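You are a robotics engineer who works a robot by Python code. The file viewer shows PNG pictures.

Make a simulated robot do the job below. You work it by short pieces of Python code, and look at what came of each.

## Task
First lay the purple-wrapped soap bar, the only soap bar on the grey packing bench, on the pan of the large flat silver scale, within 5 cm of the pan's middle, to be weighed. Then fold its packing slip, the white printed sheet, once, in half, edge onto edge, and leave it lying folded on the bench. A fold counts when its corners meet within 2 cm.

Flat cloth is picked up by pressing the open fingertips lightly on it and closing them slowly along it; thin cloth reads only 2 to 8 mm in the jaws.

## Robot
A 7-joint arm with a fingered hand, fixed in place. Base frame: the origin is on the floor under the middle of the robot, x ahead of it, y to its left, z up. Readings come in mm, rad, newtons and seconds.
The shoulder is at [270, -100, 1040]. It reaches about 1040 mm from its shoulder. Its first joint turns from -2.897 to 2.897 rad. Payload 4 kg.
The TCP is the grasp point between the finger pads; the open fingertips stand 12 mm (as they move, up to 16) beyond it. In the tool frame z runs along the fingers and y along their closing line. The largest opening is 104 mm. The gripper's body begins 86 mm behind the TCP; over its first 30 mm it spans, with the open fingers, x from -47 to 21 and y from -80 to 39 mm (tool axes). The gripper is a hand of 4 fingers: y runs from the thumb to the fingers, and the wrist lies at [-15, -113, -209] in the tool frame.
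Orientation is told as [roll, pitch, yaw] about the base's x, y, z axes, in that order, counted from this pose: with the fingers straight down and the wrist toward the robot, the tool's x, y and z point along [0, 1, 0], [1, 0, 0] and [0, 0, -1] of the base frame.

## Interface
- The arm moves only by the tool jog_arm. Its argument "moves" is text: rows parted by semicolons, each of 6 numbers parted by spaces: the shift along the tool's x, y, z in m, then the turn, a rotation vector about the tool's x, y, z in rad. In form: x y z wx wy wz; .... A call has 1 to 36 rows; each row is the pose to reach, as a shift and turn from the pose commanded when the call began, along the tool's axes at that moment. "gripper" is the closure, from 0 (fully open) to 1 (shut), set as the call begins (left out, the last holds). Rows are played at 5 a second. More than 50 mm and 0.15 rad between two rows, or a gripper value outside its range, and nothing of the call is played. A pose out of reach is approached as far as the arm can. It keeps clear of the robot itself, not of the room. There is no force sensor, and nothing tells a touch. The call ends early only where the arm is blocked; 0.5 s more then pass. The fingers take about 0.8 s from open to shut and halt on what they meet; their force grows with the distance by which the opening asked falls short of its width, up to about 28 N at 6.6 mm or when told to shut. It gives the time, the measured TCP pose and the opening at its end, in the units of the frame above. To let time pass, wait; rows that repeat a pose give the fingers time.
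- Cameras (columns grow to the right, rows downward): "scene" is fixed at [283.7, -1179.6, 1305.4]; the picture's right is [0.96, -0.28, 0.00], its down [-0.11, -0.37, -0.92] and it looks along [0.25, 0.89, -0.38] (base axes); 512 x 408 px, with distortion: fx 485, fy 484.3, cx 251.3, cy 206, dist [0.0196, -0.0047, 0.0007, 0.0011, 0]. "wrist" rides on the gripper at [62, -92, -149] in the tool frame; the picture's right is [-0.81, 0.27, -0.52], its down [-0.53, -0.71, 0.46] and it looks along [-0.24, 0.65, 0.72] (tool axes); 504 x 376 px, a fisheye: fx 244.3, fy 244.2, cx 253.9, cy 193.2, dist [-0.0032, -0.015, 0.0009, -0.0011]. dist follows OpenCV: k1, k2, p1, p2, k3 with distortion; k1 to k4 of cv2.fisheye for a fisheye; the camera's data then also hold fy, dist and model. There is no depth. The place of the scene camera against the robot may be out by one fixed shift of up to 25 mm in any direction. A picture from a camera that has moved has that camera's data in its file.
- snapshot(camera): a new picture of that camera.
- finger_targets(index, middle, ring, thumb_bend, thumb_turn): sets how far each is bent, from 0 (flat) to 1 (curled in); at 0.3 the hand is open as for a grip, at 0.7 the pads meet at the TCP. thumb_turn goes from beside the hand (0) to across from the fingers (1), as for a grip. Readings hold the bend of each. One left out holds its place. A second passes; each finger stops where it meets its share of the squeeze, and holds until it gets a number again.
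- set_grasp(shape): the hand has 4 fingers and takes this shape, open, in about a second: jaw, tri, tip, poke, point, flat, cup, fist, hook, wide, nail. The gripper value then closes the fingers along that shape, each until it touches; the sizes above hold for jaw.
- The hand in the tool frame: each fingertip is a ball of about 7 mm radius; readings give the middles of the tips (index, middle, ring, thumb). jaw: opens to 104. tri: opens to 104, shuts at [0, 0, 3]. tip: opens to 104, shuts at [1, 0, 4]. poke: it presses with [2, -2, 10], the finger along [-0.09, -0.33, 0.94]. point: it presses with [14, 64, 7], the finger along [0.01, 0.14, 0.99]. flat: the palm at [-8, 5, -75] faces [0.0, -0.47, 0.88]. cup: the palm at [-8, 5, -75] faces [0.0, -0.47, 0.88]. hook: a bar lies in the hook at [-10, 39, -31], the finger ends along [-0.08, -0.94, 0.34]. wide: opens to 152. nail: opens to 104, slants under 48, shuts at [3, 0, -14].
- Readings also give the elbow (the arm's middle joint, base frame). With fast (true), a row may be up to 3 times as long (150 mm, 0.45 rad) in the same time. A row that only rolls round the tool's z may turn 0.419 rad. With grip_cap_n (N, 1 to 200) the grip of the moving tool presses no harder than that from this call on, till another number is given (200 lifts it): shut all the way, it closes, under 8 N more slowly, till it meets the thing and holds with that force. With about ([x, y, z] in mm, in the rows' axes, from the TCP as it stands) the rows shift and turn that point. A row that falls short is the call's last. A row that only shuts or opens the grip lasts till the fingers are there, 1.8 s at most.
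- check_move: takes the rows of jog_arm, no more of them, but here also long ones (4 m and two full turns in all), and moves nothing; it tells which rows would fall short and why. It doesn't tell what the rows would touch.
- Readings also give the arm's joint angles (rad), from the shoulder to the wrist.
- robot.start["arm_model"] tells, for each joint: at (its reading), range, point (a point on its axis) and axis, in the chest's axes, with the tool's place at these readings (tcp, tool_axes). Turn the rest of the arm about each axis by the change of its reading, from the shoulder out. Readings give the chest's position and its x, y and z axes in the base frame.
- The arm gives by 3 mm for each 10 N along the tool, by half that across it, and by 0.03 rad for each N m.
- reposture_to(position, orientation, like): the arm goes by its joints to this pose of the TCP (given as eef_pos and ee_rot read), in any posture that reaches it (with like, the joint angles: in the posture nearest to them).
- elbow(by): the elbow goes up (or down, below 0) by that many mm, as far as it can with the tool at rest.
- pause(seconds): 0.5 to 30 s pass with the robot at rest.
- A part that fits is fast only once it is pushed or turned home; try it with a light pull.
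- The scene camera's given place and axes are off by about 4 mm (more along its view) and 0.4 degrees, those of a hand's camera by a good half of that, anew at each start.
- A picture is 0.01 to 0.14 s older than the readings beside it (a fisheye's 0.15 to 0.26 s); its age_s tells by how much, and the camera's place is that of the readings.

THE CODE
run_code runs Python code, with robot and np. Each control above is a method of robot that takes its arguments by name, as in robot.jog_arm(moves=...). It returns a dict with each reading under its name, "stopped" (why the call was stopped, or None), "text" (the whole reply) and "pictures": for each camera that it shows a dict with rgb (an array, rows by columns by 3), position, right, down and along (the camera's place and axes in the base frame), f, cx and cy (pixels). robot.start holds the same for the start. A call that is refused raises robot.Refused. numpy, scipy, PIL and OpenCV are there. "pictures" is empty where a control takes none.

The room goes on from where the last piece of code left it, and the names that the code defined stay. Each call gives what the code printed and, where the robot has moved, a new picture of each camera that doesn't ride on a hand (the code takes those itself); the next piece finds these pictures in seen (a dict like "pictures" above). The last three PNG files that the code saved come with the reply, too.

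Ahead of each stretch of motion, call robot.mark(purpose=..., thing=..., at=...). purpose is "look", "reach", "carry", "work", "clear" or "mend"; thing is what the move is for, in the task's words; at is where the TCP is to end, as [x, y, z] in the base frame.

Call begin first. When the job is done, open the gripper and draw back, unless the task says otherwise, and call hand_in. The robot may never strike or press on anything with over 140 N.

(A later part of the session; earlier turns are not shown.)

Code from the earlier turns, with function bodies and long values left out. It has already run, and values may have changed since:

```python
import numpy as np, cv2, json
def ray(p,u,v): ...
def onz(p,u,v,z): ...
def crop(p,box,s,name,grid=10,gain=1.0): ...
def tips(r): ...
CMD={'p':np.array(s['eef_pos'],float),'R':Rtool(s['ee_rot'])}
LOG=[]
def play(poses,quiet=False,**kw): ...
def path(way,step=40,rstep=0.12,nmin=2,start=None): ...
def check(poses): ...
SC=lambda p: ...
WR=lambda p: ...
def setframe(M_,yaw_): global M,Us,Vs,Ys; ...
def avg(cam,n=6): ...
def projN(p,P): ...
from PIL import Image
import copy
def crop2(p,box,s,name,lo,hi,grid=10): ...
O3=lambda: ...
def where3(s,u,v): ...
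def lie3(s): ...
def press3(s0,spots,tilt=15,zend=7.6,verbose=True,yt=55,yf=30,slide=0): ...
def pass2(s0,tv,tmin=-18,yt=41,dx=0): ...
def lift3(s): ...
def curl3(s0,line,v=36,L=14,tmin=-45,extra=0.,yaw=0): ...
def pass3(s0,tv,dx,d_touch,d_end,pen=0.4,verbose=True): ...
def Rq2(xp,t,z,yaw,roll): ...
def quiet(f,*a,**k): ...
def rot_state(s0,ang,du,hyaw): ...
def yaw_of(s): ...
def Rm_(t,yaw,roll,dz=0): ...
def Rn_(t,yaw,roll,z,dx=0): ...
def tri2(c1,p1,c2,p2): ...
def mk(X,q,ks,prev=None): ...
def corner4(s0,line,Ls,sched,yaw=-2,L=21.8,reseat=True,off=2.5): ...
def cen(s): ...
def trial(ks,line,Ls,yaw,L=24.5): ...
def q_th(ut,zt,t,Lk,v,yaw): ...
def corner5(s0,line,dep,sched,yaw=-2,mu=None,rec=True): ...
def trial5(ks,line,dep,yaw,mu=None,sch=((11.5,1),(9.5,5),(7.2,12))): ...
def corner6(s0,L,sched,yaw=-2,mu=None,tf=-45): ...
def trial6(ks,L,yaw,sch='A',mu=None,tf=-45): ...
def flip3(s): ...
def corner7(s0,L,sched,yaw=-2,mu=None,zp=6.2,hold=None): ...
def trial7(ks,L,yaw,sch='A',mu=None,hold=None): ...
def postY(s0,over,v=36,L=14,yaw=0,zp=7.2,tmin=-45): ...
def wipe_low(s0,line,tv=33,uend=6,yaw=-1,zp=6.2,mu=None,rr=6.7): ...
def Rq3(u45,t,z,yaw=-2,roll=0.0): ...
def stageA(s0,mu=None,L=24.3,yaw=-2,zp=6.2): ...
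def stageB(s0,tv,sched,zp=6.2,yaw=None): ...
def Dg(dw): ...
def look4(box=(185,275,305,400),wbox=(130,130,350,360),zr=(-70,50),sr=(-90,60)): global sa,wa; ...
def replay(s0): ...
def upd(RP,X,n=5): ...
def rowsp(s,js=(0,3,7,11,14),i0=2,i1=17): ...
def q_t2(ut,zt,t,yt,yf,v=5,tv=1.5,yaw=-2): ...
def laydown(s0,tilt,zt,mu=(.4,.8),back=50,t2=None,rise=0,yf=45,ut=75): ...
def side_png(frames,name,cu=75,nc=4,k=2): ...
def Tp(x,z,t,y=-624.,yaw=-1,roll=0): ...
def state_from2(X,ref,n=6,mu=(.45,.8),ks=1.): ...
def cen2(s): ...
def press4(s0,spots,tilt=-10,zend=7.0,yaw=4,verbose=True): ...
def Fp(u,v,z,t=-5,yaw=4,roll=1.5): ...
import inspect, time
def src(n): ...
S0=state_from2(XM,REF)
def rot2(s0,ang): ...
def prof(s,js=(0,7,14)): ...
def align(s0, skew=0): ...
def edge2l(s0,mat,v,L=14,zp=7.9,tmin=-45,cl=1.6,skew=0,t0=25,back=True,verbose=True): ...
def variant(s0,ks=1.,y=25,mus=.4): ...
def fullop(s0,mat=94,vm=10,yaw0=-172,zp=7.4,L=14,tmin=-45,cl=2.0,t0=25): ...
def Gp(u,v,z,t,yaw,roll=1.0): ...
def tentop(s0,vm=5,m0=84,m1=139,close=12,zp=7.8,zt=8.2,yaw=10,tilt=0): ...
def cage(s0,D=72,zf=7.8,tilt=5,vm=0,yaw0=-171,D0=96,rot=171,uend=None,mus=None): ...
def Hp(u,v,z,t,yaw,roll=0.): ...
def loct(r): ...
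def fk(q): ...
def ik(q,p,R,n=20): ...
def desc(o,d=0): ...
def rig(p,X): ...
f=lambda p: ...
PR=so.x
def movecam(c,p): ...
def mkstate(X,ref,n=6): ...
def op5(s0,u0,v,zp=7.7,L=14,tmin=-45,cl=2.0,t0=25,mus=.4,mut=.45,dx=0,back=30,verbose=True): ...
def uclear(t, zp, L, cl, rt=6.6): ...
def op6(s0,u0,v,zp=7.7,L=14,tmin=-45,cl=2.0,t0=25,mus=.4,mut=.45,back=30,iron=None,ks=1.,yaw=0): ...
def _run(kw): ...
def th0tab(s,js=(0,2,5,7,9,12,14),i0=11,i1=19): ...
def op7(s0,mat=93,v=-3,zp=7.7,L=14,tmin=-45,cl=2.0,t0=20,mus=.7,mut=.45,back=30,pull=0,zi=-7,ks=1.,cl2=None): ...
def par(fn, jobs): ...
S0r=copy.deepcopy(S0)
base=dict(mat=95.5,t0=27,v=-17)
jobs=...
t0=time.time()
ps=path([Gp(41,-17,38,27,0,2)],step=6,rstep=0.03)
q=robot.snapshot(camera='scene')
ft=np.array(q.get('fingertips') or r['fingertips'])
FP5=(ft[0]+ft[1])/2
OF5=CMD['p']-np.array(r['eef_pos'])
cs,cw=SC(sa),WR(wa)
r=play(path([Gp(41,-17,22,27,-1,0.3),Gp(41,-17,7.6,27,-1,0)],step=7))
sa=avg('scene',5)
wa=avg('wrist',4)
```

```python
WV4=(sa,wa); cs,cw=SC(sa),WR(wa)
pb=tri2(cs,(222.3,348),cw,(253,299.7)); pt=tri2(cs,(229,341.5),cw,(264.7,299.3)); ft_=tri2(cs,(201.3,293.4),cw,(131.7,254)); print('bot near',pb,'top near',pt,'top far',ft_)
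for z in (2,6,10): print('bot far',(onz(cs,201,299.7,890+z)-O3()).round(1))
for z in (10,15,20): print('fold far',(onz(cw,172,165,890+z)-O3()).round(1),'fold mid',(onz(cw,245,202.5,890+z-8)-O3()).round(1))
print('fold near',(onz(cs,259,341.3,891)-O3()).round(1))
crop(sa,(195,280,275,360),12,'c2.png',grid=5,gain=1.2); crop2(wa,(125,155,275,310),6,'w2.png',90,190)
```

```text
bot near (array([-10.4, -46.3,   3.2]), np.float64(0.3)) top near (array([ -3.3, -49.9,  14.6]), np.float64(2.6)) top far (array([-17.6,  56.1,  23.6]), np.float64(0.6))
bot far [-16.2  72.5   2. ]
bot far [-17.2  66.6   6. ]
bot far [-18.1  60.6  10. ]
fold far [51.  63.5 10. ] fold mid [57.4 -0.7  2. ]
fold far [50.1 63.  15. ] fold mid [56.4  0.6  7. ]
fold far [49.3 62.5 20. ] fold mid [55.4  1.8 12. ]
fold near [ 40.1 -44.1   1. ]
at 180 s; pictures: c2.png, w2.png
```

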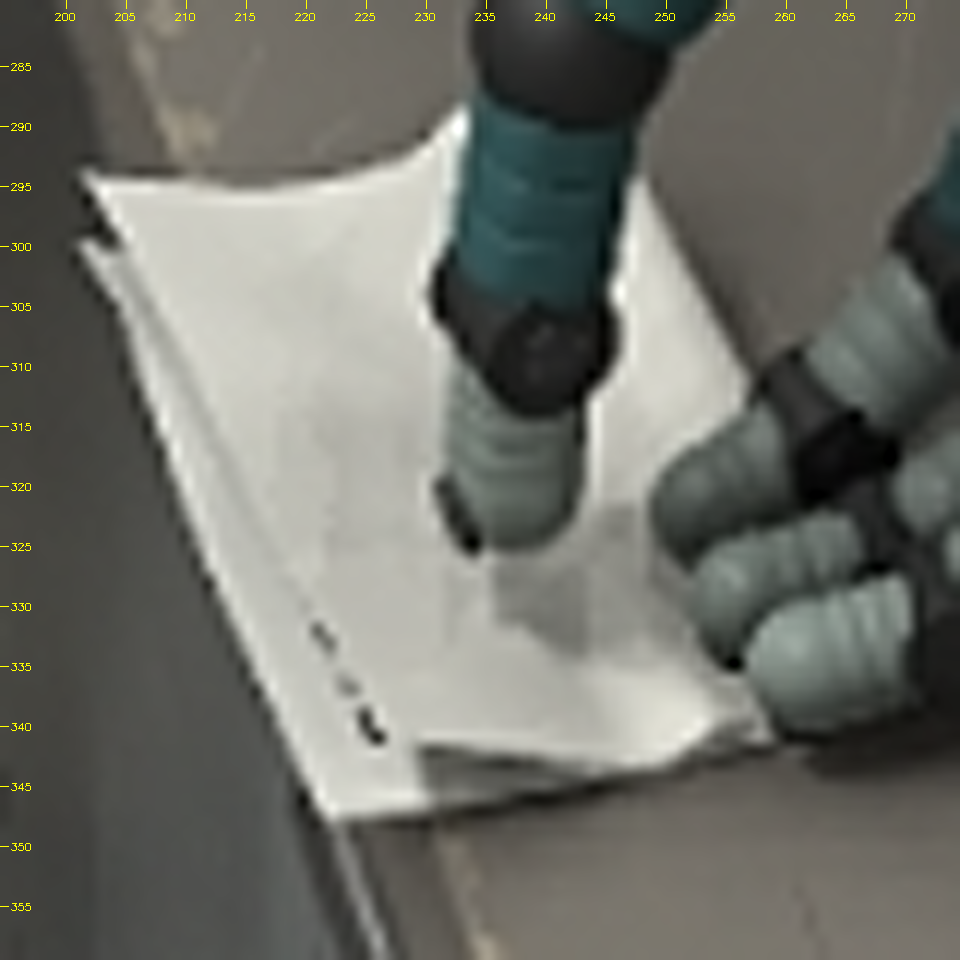

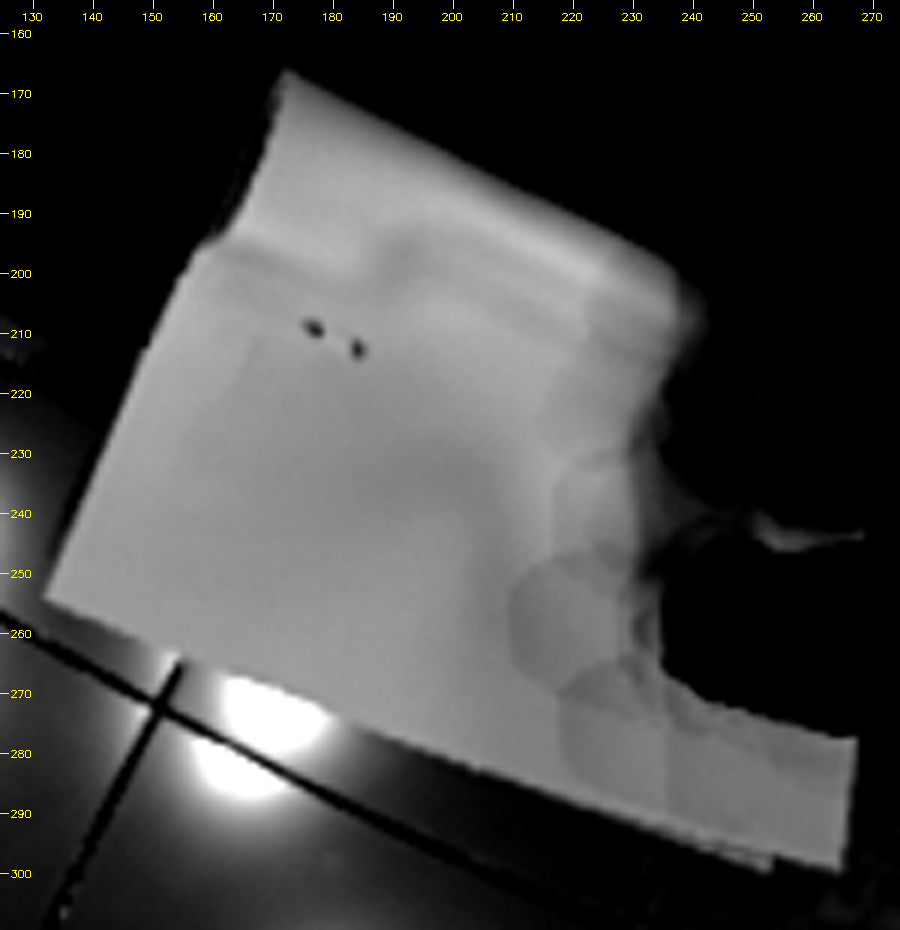

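```python
for L_ in LOG:
    if L_.get('ee_rot') is not None and L_['ee_rot'][1]<-0.35 and L_['t']>60:
        T=tips(L_)-O3(); print(L_['t'],round(np.degrees(L_['ee_rot'][1])),'idx',T[0].round(1),'mid',T[1].round(1),'thumb',T[3].round(1),'w',L_['width'])
```

```text
68.4 -22 idx [37.6  7.3  5.4] mid [39.3 -9.7  6.6] thumb [-12.2   4.5 -14.4] w 39.6
75.6 -32 idx [38.8  6.6  6.9] mid [ 37.3 -11.1   6.1] thumb [-11.9  41.1 -15.8] w 50.5
84.2 -37 idx [10.9  7.4  7.2] mid [ 9.7 -8.9  5.9] thumb [-11.3   2.4  -9.1] w 12.3
125.4 -26 idx [43.9 12.2  4.8] mid [44.9 -5.4  6.8] thumb [ -7.8  33.1 -11.2] w 43.7
138.3 -45 idx [27.7 11.7  3.8] mid [27.2 -4.9  4.6] thumb [ -7.2   7.7 -29.9] w 32.4
139.8 -45 idx [20.1 13.   5.3] mid [20.  -4.8  5.7] thumb [ -8.9   9.4 -20.9] w 28.0
141.4 -45 idx [11.2 13.1  8.7] mid [11.7 -2.9  7.7] thumb [-10.5   9.4 -12.5] w 21.5
142.9 -45 idx [ 4.6 13.7 15.2] mid [ 5.1 -2.3 14.2] thumb [-17.1  10.   -6. ] w 21.5
144.2 -45 idx [-2.  13.6 13.3] mid [-1.8 -4.  12.9] thumb [-14.2   8.2   5. ] w 11.9
145.7 -45 idx [-42.2  13.7  54.5] mid [-44.1  -3.   54.5] thumb [-54.4   8.3  46.1] w 9.9
149.0 -50 idx [95.5 14.2 24.8] mid [93.8 -2.6 24.8] thumb [84.2  8.6 15.4] w 9.8
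150.2 -50 idx [110.8  13.3  37.7] mid [108.6  -3.7  37. ] thumb [83.   7.5  8.7] w 25.2
at 180 s; pictures: none, as the robot has not moved
```

```python
FP5=np.array([-2.55,13.0,4.05])
OF5=np.array([1.2,-1.5,0.0])
U45=11.3
def Kp(t,z=4.7,du=0,yaw=-3,v=-17): return Gp(U45+6.6*np.radians(t+45)+du,v,z,t,yaw,0.3)
robot.mark(purpose='work',thing='packing slip',at=(Kp(-45)[0]-OF5).round().tolist())
print((Gp(43.7,-17,4.7,27,-1,0)[0]-CMD['p']).round(1))
ps=[Gp(43.0,-17,4.6,27,-1,0)]+path([Kp(25),Kp(12)],step=5,rstep=0.06,start=Gp(43.0,-17,4.6,27,-1,0)); print(len(ps))
r=play(ps)
print(loct(r),r['fingertips'],(np.array(r['eef_pos'])-CMD['p']+OF5).round(1))
sa=avg('scene',5); wa=avg('wrist',4); crop(sa,(175,275,275,375),9,'c2.png',grid=10,gain=1.15); crop2(wa,(120,130,340,340),4,'w2.png',10,200)
```

```text
[ 1.2  0.3 -1. ]
13
{'t': 183.2, 'eef_pos': [404.9, -644.1, 903.3], 'ee_rot': [0.007, 0.209, -0.051], 'width': 11.4, 'bend': [0.65, 0.65, 0.65, 0.66, 1.0], 'stopped': None}
 tips [[416.7, -639.6, 896.5], [416.6, -655.6, 896.7], [417.2, -672.3, 900.1], [390.8, -643.7, 903.4]] 
 q [2.007, 0.724, 0.787, 1.782, -0.099, 0.7, -1.264] cmd [ 406.3 -645.5  901.4]
[[17.7, -9.4, 6.5], [17.6, -25.4, 6.7], [18.2, -42.1, 10.1], [-8.2, -13.5, 13.4]] [[5.1, 12.7, 4.3], [-10.9, 13.4, 3.8], [-27.5, 14.1, 0.1], [-0.3, -13.8, 2.8]] [-0.2 -0.1  1.9]
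at 183 s; pictures: scene, c2.png, w2.png
```

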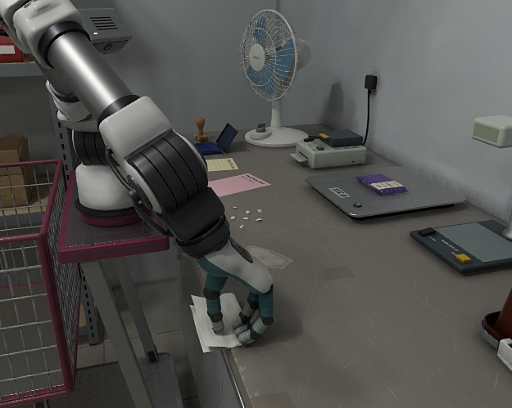

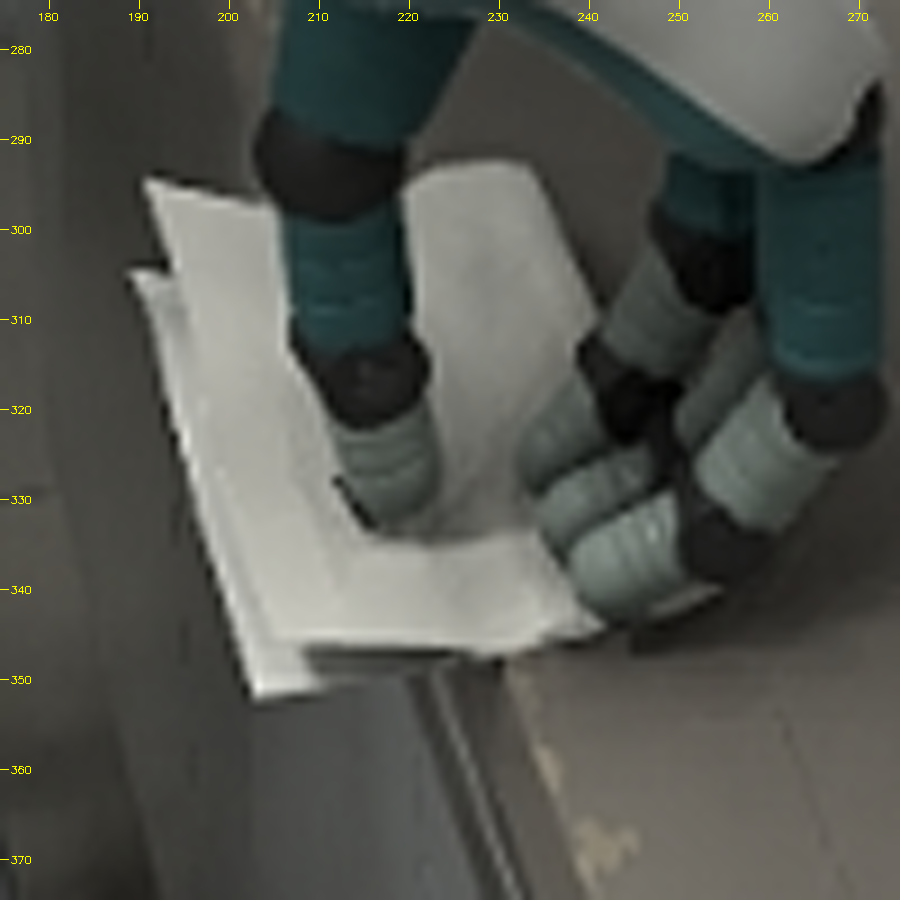

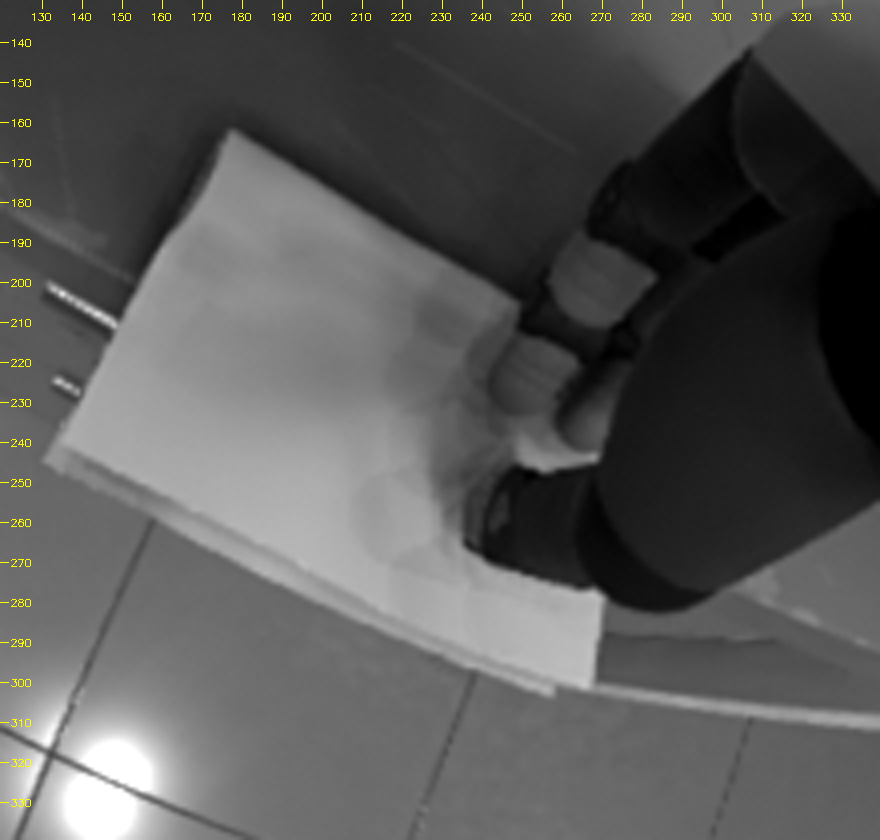

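```python
WV5=(sa,wa); cs,cw=SC(sa),WR(wa)
print('bot near',tri2(cs,(202.8,352),cw,(258.3,303.3)),'top near',tri2(cs,(207.8,346.3),cw,(268,301.3)),'\ntop far',tri2(cs,(190.5,294.3),cw,(135,239.5)),'bot far',tri2(cs,(188.7,304.4),cw,(130,244.7)),'\nfold far',tri2(cs,(233,292.7),cw,(177.7,161.5)))
print('fold near',(onz(cs,254.5,340.3,894)-O3()).round(1))
```

```text
bot near (array([-35. , -43.9,   0.7]), np.float64(1.1)) top near (array([-30.1, -46.4,  10.1]), np.float64(2.0)) 
top far (array([-33. ,  58.9,  23.3]), np.float64(0.6)) bot far (array([-36.1,  61.7,   4.5]), np.float64(0.8)) 
fold far (array([31.4, 60.5, 13.7]), np.float64(1.3))
fold near [ 33.9 -44.1   4. ]
at 183 s; pictures: none, as the robot has not moved
```

```python
ps=path([Kp(t,3.8) for t in (4,-8,-20,-32,-45)],step=6,rstep=0.085); print(len(ps)); check(ps)
r=play(ps)
print(loct(r),r['fingertips'],(np.array(r['eef_pos'])-CMD['p']+OF5).round(1),r['elbow'])
sa=avg('scene',5); wa=avg('wrist',4); crop(sa,(175,285,275,385),9,'c2.png',grid=10,gain=1.25); crop2(wa,(120,130,340,340),4,'w2.png',10,200)
```

```text
13
every row is in reach
fingertips at the last pose, as now bent (base frame): [[411.0, -640.0, 895.0], [411.0, -656.0, 896.0], [407.0, -672.0, 898.0], [391.0, -644.0, 877.0]]
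{'t': 186.4, 'eef_pos': [398.2, -644.1, 890.1], 'ee_rot': [0.007, -0.787, -0.057], 'width': 15.1, 'bend': [0.66, 0.65, 0.65, 0.64, 1.0], 'stopped': None}
 tips [[409.5, -638.4, 897.4], [409.8, -655.7, 896.9], [406.8, -672.1, 899.9], [389.4, -643.4, 879.4]] 
 q [2.557, 1.477, 1.285, 1.801, 0.166, 0.721, -1.868] cmd [ 399.6 -645.4  887.5]
[[10.5, -8.3, 7.4], [10.8, -25.5, 6.9], [7.8, -42.0, 9.9], [-9.6, -13.2, -10.6]] [[6.3, 12.9, 2.6], [-10.9, 13.4, 3.8], [-27.5, 14.1, 0.1], [0.2, -13.8, 1.3]] [-0.2 -0.2  2.6] [-64.0, -364.0, 1068.3]
at 186 s; pictures: scene, c2.png, w2.png
```

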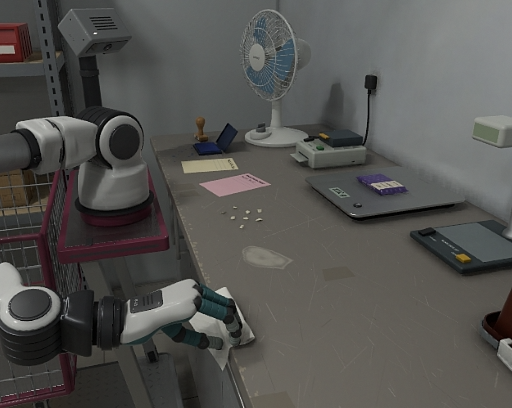

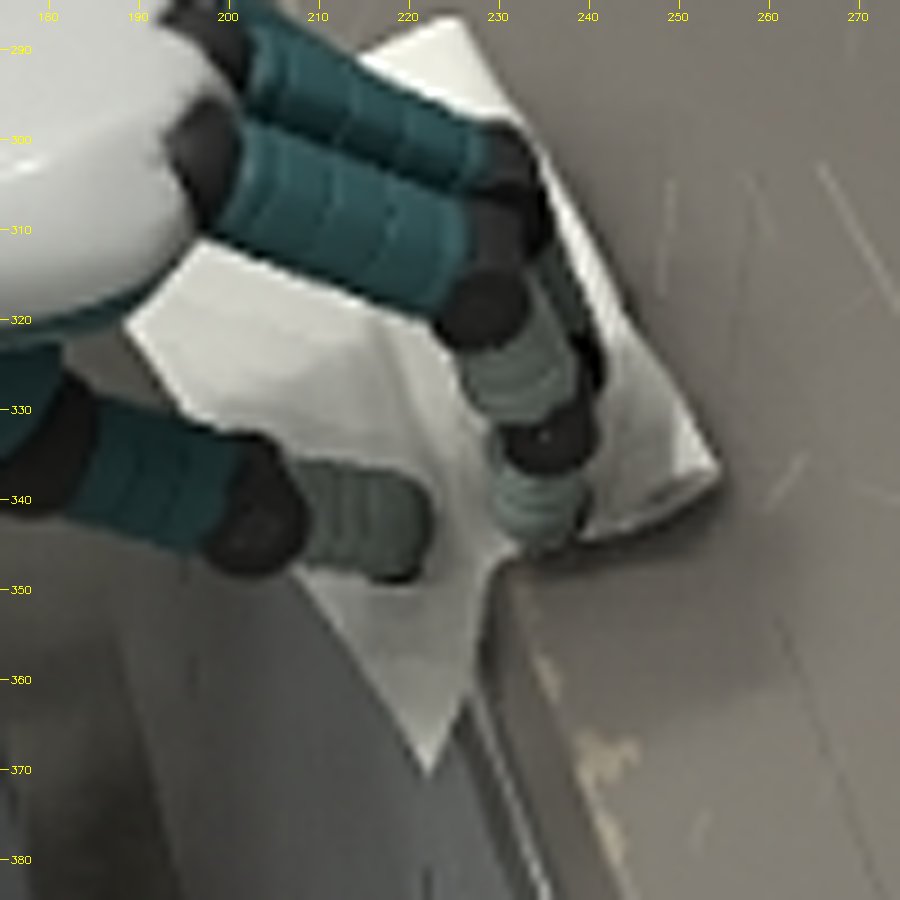

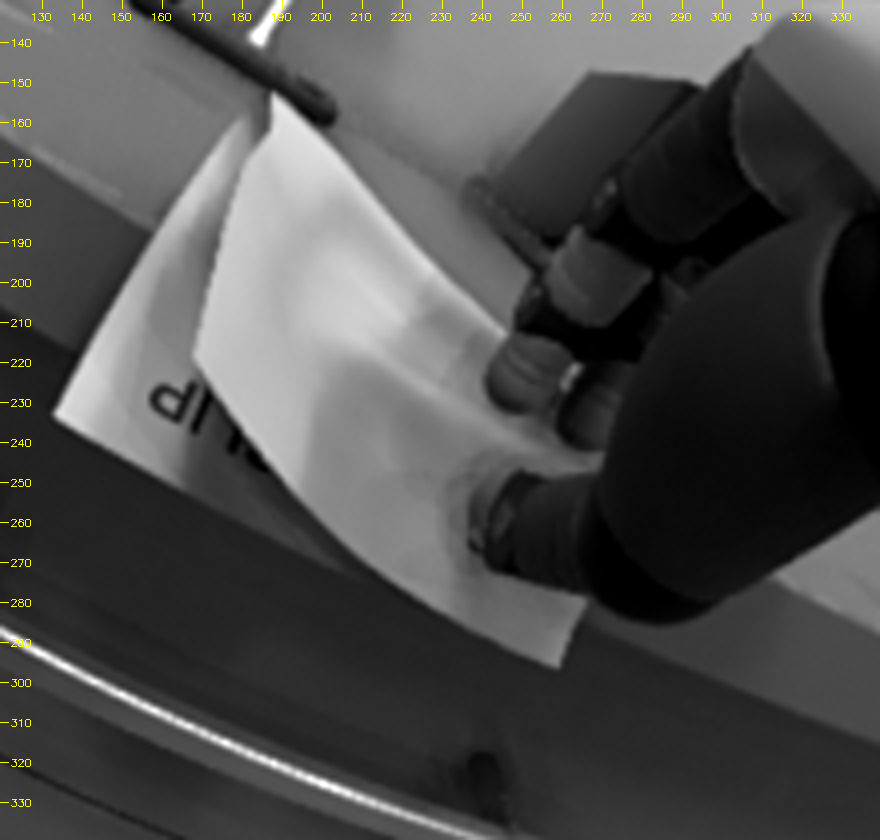

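```python
WV6=(sa,wa); cs,cw=SC(sa),WR(wa)
print('top near',tri2(cs,(222,370.7),cw,(259.5,296.7)),'top far',tri2(cs,(188.2,320.6),cw,(167.5,218.5)),'fold far',tri2(cs,(225,286.3),cw,(187.7,152)))
o=np.array(cw['position']); d=ray(cw,132.5,233)
for vv in (58,62,66): print('bot far',(o+d*(M[1]+vv-o[1])/d[1]-O3()).round(1))
```

```text
top near (array([-11.9, -44.3, -36.5]), np.float64(2.3)) top far (array([-40.1,  45.5,  -8.9]), np.float64(5.3)) fold far (array([18.4, 58.1, 26.7]), np.float64(2.5))
bot far [-79.1  58.   -5.7]
bot far [ -1.3  62.  -43.9]
bot far [ 76.5  66.  -82. ]
at 186 s; pictures: none, as the robot has not moved
```

```python
robot.mark(purpose='work',thing='packing slip',at=(Kp(22,4.4,48)[0]-OF5).round().tolist())
ps=path([Kp(-32,3.8),Kp(-20,3.8),Kp(-8,3.8),Kp(4,3.9),Kp(14,4.0,2),Kp(21,4.2,12),Kp(22,4.3,30),Kp(22,4.4,48)],step=7,rstep=0.1); print(len(ps))
r=play(ps)
print(loct(r),r['fingertips'],(np.array(r['eef_pos'])-CMD['p']+OF5).round(1),r['elbow'])
sa=avg('scene',5); wa=avg('wrist',4); crop(sa,(200,270,300,370),9,'c2.png',grid=10,gain=1.2); crop2(wa,(120,130,340,340),4,'w2.png',10,200)
```

```text
19
{'t': 190.7, 'eef_pos': [454.4, -644.3, 905.0], 'ee_rot': [0.008, 0.378, -0.053], 'width': 12.5, 'bend': [0.65, 0.65, 0.65, 0.65, 1.0], 'stopped': None}
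 tips [[465.6, -638.8, 896.5], [464.8, -655.7, 896.4], [465.9, -672.4, 899.5], [439.6, -643.0, 907.2]] 
 q [1.74, 0.689, 0.63, 1.707, -0.195, 0.757, -1.054] cmd [ 456.8 -645.6  903. ]
[[66.6, -8.6, 6.5], [65.8, -25.6, 6.4], [66.9, -42.3, 9.5], [40.6, -12.8, 17.2]] [[6.1, 13.2, 3.9], [-10.9, 13.4, 3.8], [-27.5, 14.1, 0.1], [0.5, -14.6, 3.4]] [-1.2 -0.2  2. ] [244.6, -394.7, 1346.7]
at 191 s; pictures: scene, c2.png, w2.png
```

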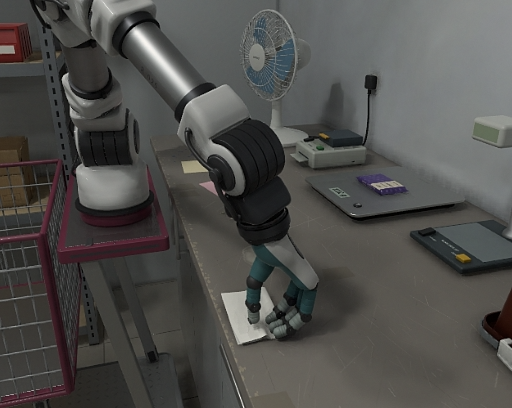

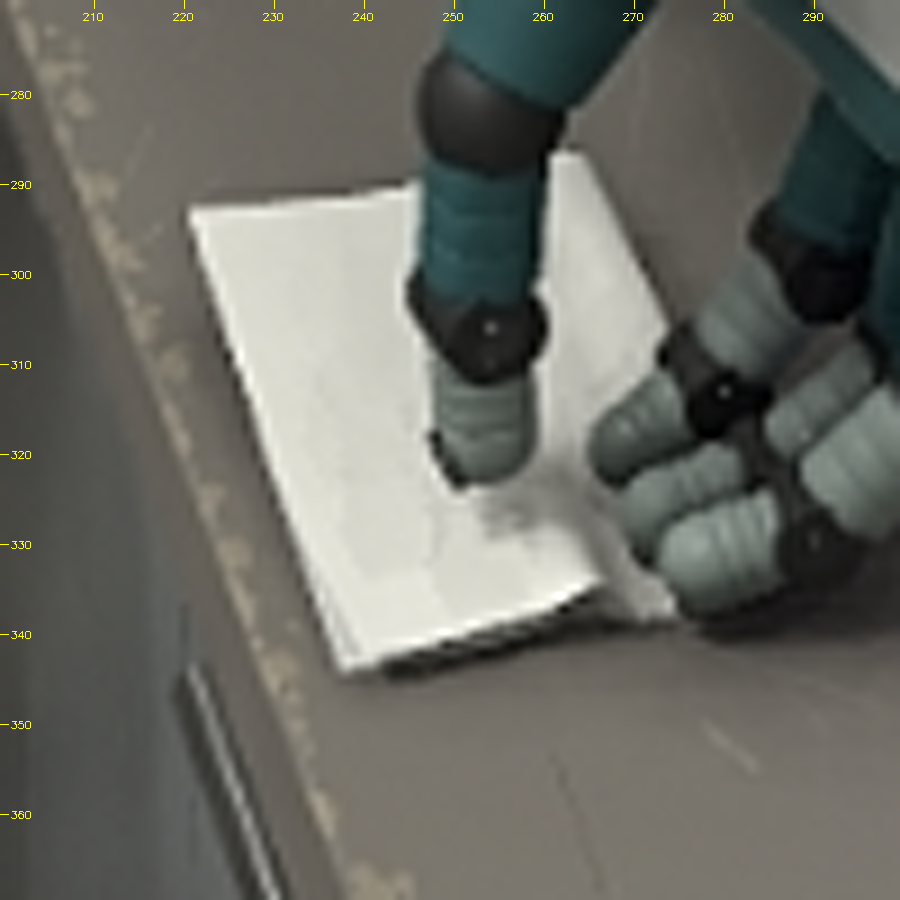

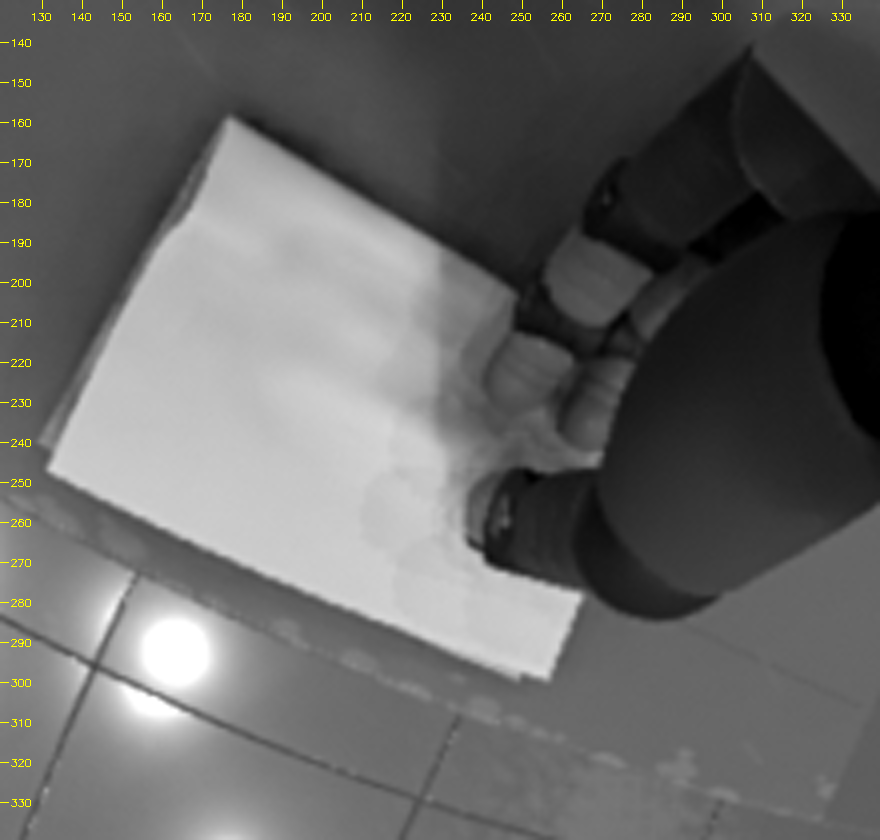

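```python
WV7=(sa,wa)
robot.mark(purpose='clear',thing='packing slip',at=(Gp(66,-10,50,20,-3)[0]-OF5).round().tolist())
r=play(path([Kp(22,22,48),Gp(66,-10,50,20,-3,0.3)],step=10))
print(loct(r))
sa=avg('scene',6); wa=avg('wrist',4); crop(sa,(205,270,305,360),10,'c2.png',grid=10,gain=1.2); crop2(wa,(120,150,320,330),5,'w2.png',10,200)
```

```text
{'t': 192.3, 'eef_pos': [454.6, -636.9, 949.6], 'ee_rot': [-0.001, 0.35, -0.055], 'width': 12.5, 'bend': [0.65, 0.65, 0.65, 0.65, 1.0], 'stopped': None}
 tips [[466.0, -631.4, 941.4], [465.3, -648.4, 941.4], [466.3, -665.1, 944.7], [439.8, -635.6, 951.4]] 
 q [1.789, 0.614, 0.679, 1.71, -0.136, 0.812, -1.086] cmd [ 455.5 -638.6  948.3]
[[67.0, -1.3, 51.4], [66.3, -18.3, 51.4], [67.3, -34.9, 54.7], [40.8, -5.4, 61.4]]
at 192 s; pictures: scene, c2.png, w2.png
```

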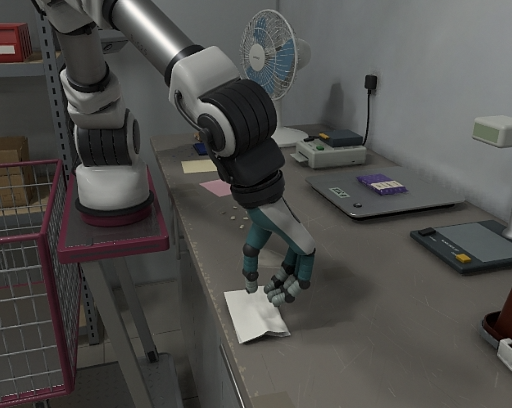

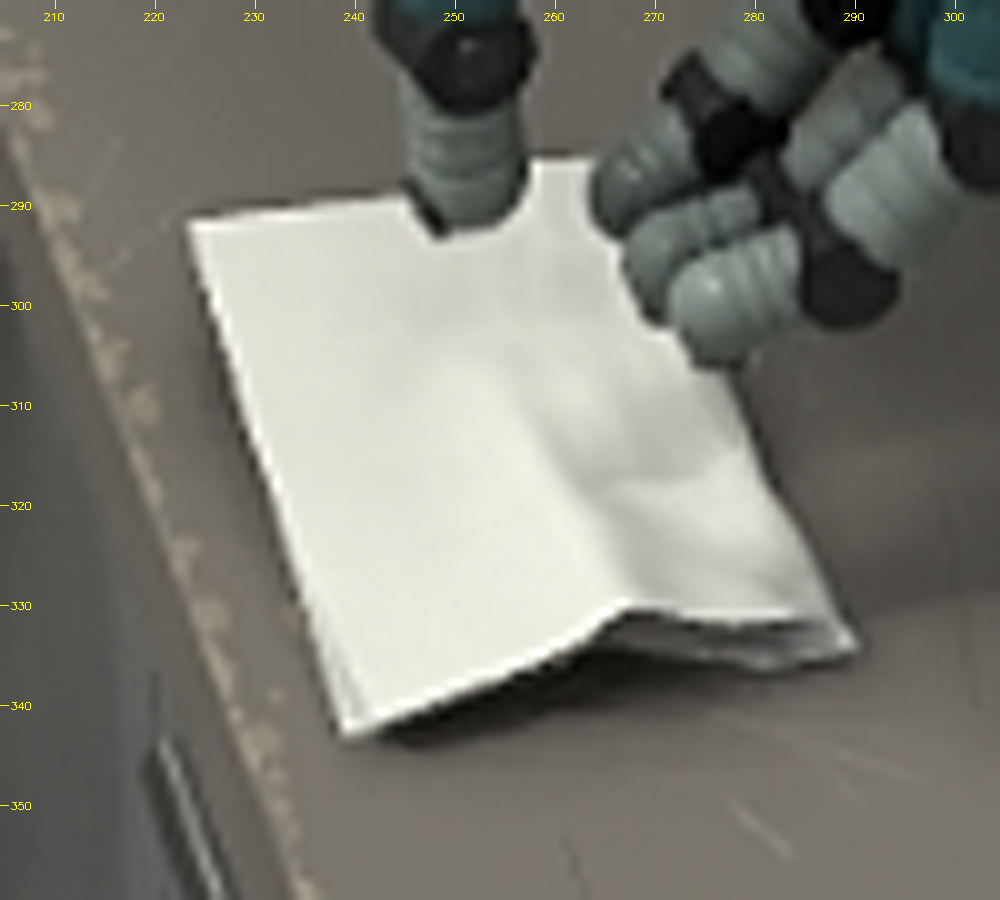

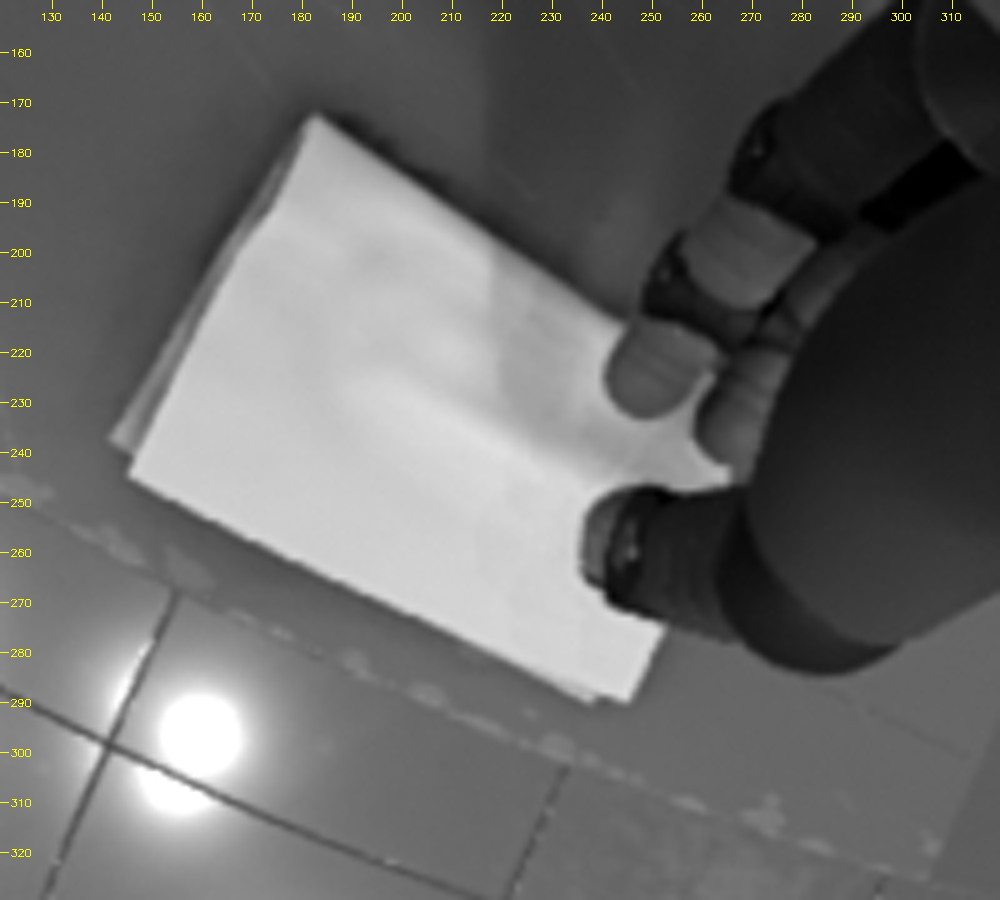

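```python
WV8=(sa,wa); cs,cw=SC(sa),WR(wa)
bn=tri2(cs,(238.7,343.5),cw,(238.3,290.5)); tn=tri2(cs,(241.8,342),cw,(245.5,290)); tf=tri2(cs,(223.3,291.5),cw,(145.3,244.7))
print('bottom near',bn,'top near',tn,'gap %.1f'%np.linalg.norm(bn[0]-tn[0])); print('top far',tf)
for z in (0.5,4,8): 
    b=onz(cw,141.3,237.3,890+z)-O3(); print('bottom far',b.round(1),'gap %.1f'%np.linalg.norm(b-tf[0]),'edge len %.1f'%np.linalg.norm(b-bn[0]))
print('top edge len %.1f'%np.linalg.norm(tf[0]-tn[0]))
o=np.array(cs['position'])
for n,px in (('ridge top',(267.5,330.3)),('ridge bottom',(267,333.3)),('fold near',(290,334.3))):
    d=ray(cs,*px); print(n,[(o+d*(M[1]+vv-o[1])/d[1]-O3()).round(1).tolist() for vv in (-47,-43)])
print('fold far',(onz(cw,183,172,898)-O3()).round(1))
```

```text
bottom near (array([ 13.2, -39.2,  -0.4]), np.float64(0.7)) top near (array([ 16.4, -43.7,   4.8]), np.float64(0.3)) gap 7.6
top far (array([15.3, 60.5, 18.3]), np.float64(1.3))
bottom far [18.2 67.4  0.5] gap 19.3 edge len 106.7
bottom far [18.3 67.2  4. ] gap 16.1 edge len 106.6
bottom far [18.4 67.   8. ] gap 12.6 edge len 106.7
top edge len 105.1
ridge top [[50.8, -47.0, 18.6], [52.1, -43.0, 15.4]]
ridge bottom [[50.2, -47.0, 13.9], [51.5, -43.0, 10.7]]
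fold near [[82.6, -47.0, 5.4], [84.1, -43.0, 2.1]]
fold far [89.6 62.   8. ]
at 192 s; pictures: none, as the robot has not moved
```

```python
for z in (0.5,4,8,12,16):
    b=onz(cw,141.3,237.3,890+z); print(z,projN(cs,b[None]).round(1))
print('cam',(np.array(cw['position'])-O3()).round())
sa=avg('scene',10); crop(sa,(215,282,250,317),26,'c2.png',grid=5,gain=1.1)
crop2(wa,(130,215,175,260),18,'w2.png',40,190,grid=5)
```

```text
0.5 [[224.  298.8]]
4 [[224.  296.9]]
8 [[224.1 294.7]]
12 [[224.1 292.5]]
16 [[224.1 290.3]]
cam [ 23.  55. 230.]
at 192 s; pictures: c2.png, w2.png
```

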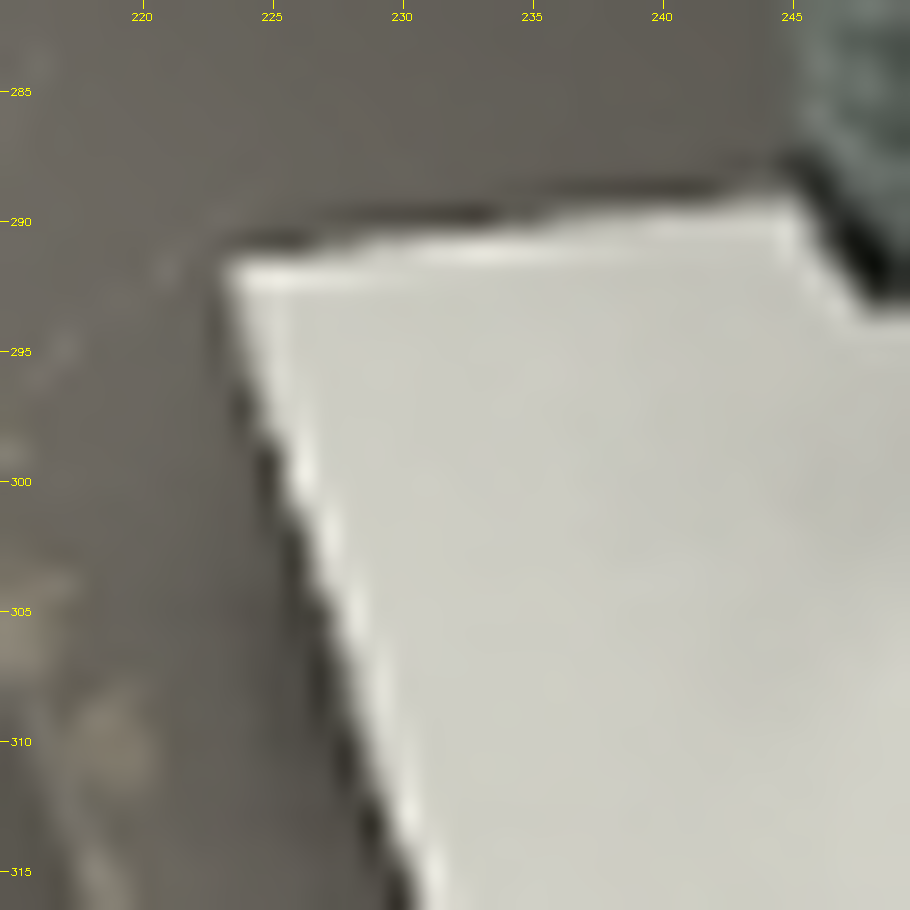

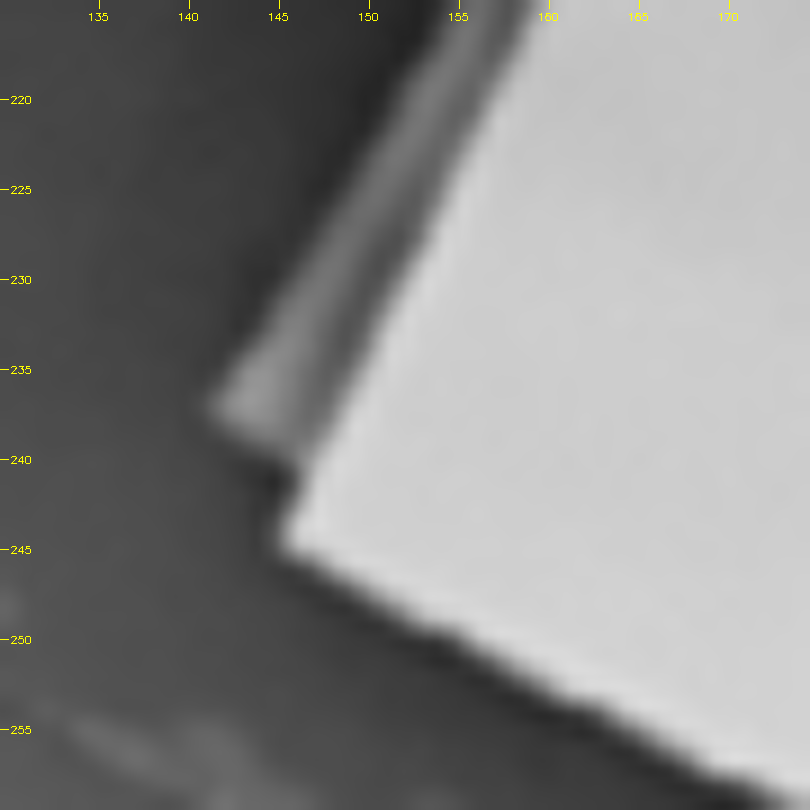

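```python
OF5=CMD['p']-np.array(r['eef_pos'])
def campix(pose,P):
    p,R=pose; c=dict(wa); c['position']=p-OF5+R@np.array([62,-92,-149.]); 
    for k,v_ in (('right',[-0.81,0.27,-0.52]),('down',[-0.53,-0.71,0.46]),('along',[-0.24,0.65,0.72])): c[k]=R@np.array(v_)
    return (c['position']-O3()).round(),projN(c,np.array(P)+O3()).round().tolist()
P_c=[[18,67,8],[15,60,18],[15,-42,2],[88,62,8]]
for a in [(-30,10,110,0,0),(-30,-10,110,0,0),(-40,0,110,5,0),(-20,0,110,-5,0),(-30,0,100,0,-10)]: print(a,campix(Hp(*a),P_c))
goal=Hp(-30,0,110,0,-3)
robot.mark(purpose='clear',thing='packing slip',at=(goal[0]-OF5).round().tolist())
r=play(path([Hp(30,-5,88,12,-3),goal],step=22,rstep=0.08),gripper=0.0,grip_cap_n=200)
print(loct(r))
sa=avg('scene',6); wa=avg('wrist',6); crop(sa,(205,270,305,360),10,'c2.png',grid=10,gain=1.2); crop2(wa,(130,120,300,290),6,'w2.png',10,200)
```

```text
(-30, 10, 110, 0, 0) (array([-122.,   72.,  259.]), [[177.0, 209.0], [184.0, 211.0], [250.0, 258.0], [204.0, 172.0]])
(-30, -10, 110, 0, 0) (array([-122.,   52.,  259.]), [[163.0, 200.0], [169.0, 202.0], [237.0, 250.0], [192.0, 164.0]])
(-40, 0, 110, 5, 0) (array([-119.,   62.,  266.]), [[179.0, 191.0], [184.0, 193.0], [250.0, 240.0], [207.0, 154.0]])
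(-20, 0, 110, -5, 0) (array([-125.,   62.,  250.]), [[162.0, 218.0], [168.0, 220.0], [238.0, 268.0], [190.0, 181.0]])
(-30, 0, 100, 0, -10) (array([-110.,   77.,  249.]), [[162.0, 206.0], [169.0, 207.0], [244.0, 244.0], [184.0, 162.0]])
{'t': 193.9, 'eef_pos': [369.3, -630.3, 1000.2], 'ee_rot': [-0.004, -0.002, -0.051], 'width': 103.5, 'bend': [0.31, 0.3, 0.3, 0.3, 0.97], 'stopped': None}
 tips [[427.1, -627.6, 997.1], [427.6, -644.4, 996.3], [427.3, -661.6, 1000.7], [308.8, -627.1, 998.5]] 
 q [2.314, 0.637, 1.002, 1.796, 0.15, 0.841, -1.494] cmd [ 369.9 -631.8  998.7]
[[28.1, 2.6, 107.1], [28.6, -14.2, 106.3], [28.3, -31.4, 110.7], [-90.2, 3.0, 108.5]]
at 194 s; pictures: scene, c2.png, w2.png
```

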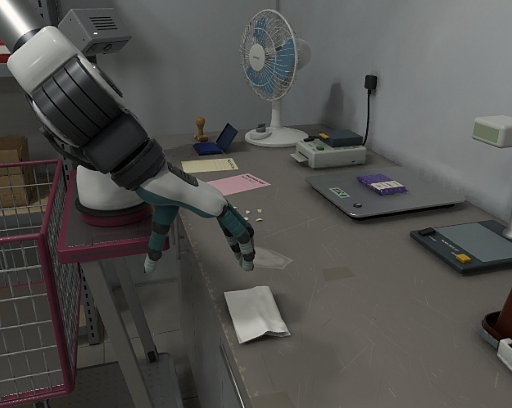

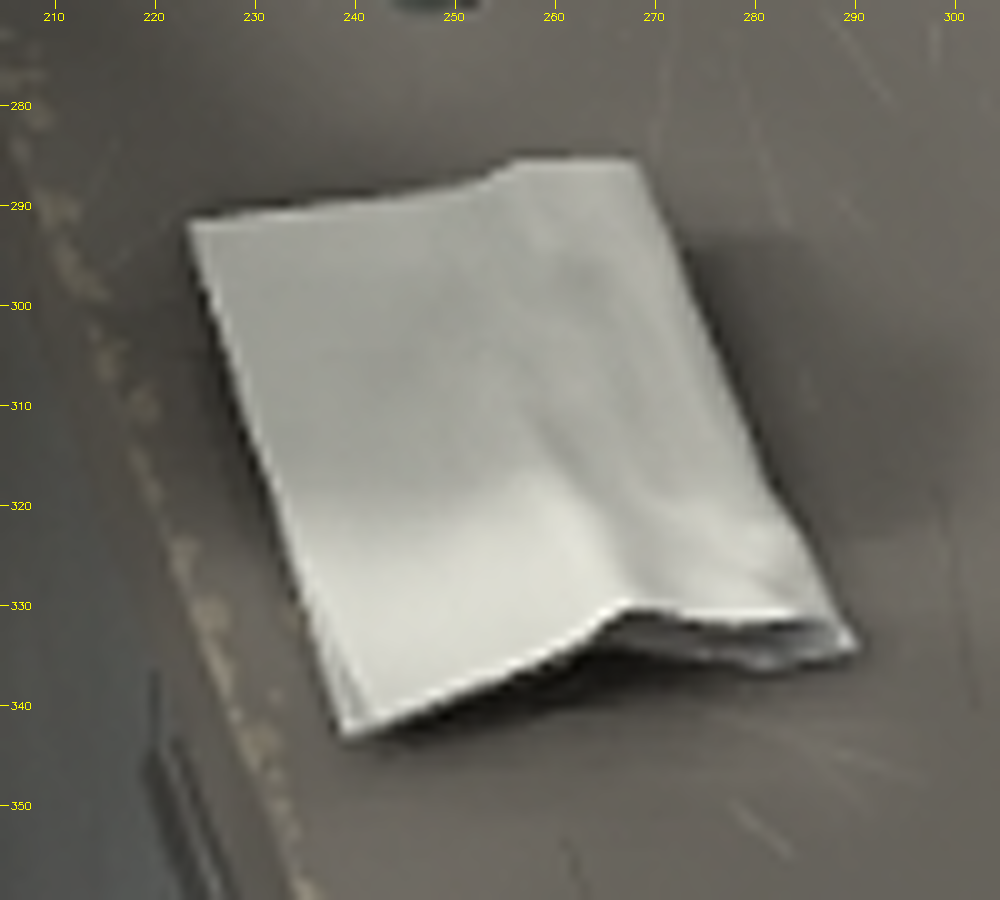

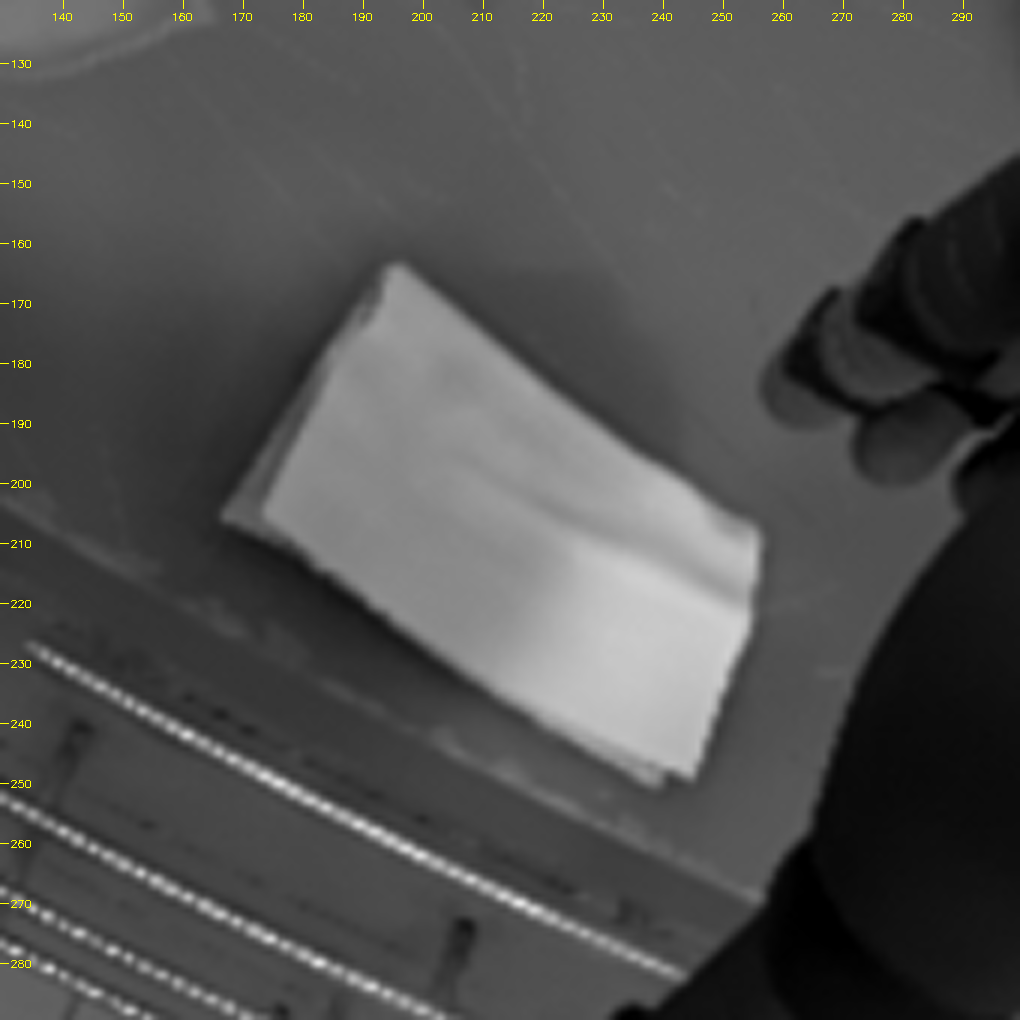

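```python
cwA=WR(WV8[1]); cwB=WR(wa); cs=SC(sa)
C={}
for n,a,b in (('bot far',(141.0,237.2),(166.0,205.7)),('top far',(145.2,244.7),(173.0,205.0)),('bot near',(238.3,290.5),(239.0,250.8)),('top near',(245.5,290),(245.2,249.4)),('fold far',(183,172),(195.8,163))):
    C[n]=tri2(cwA,a,cwB,b); print(n,C[n])
print('gap far %.1f near %.1f'%(np.linalg.norm(C['bot far'][0]-C['top far'][0]),np.linalg.norm(C['bot near'][0]-C['top near'][0])))
print('fold near',tri2(cs,(290.3,334.3),cwB,(256.3,207.5)),'ridge',tri2(cs,(267.5,330),cwB,(254.8,222.5)))
crop2(wa,(155,185,195,225),20,'w2.png',30,160,grid=5)
im=np.clip(sa['rgb']*1.15,0,255).astype(np.uint8); Image.fromarray(cv2.resize(im,None,fx=2.4,fy=2.4,interpolation=cv2.INTER_CUBIC)).save('full.png')
st=robot.start['pictures']['scene']['rgb']; Image.fromarray(cv2.resize(np.clip(st*1.15,0,255).astype(np.uint8),None,fx=2.4,fy=2.4,interpolation=cv2.INTER_CUBIC)).save('start.png')
```

```text
bot far (array([18.1, 66.5,  2.7]), np.float64(2.2))
top far (array([14.6, 59.8, 18.8]), np.float64(1.8))
bot near (array([ 12.8, -39.5,  -0.6]), np.float64(0.6))
top near (array([ 16.2, -44.8,   3.8]), np.float64(1.2))
fold far (array([87.7, 60.6, 13.9]), np.float64(2.4))
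gap far 17.8 near 7.7
fold near (array([ 84. , -44.3,   3. ]), np.float64(0.1)) ridge (array([ 51.9, -42.8,  15.5]), np.float64(0.7))
at 194 s; pictures: w2.png, full.png, start.png
```

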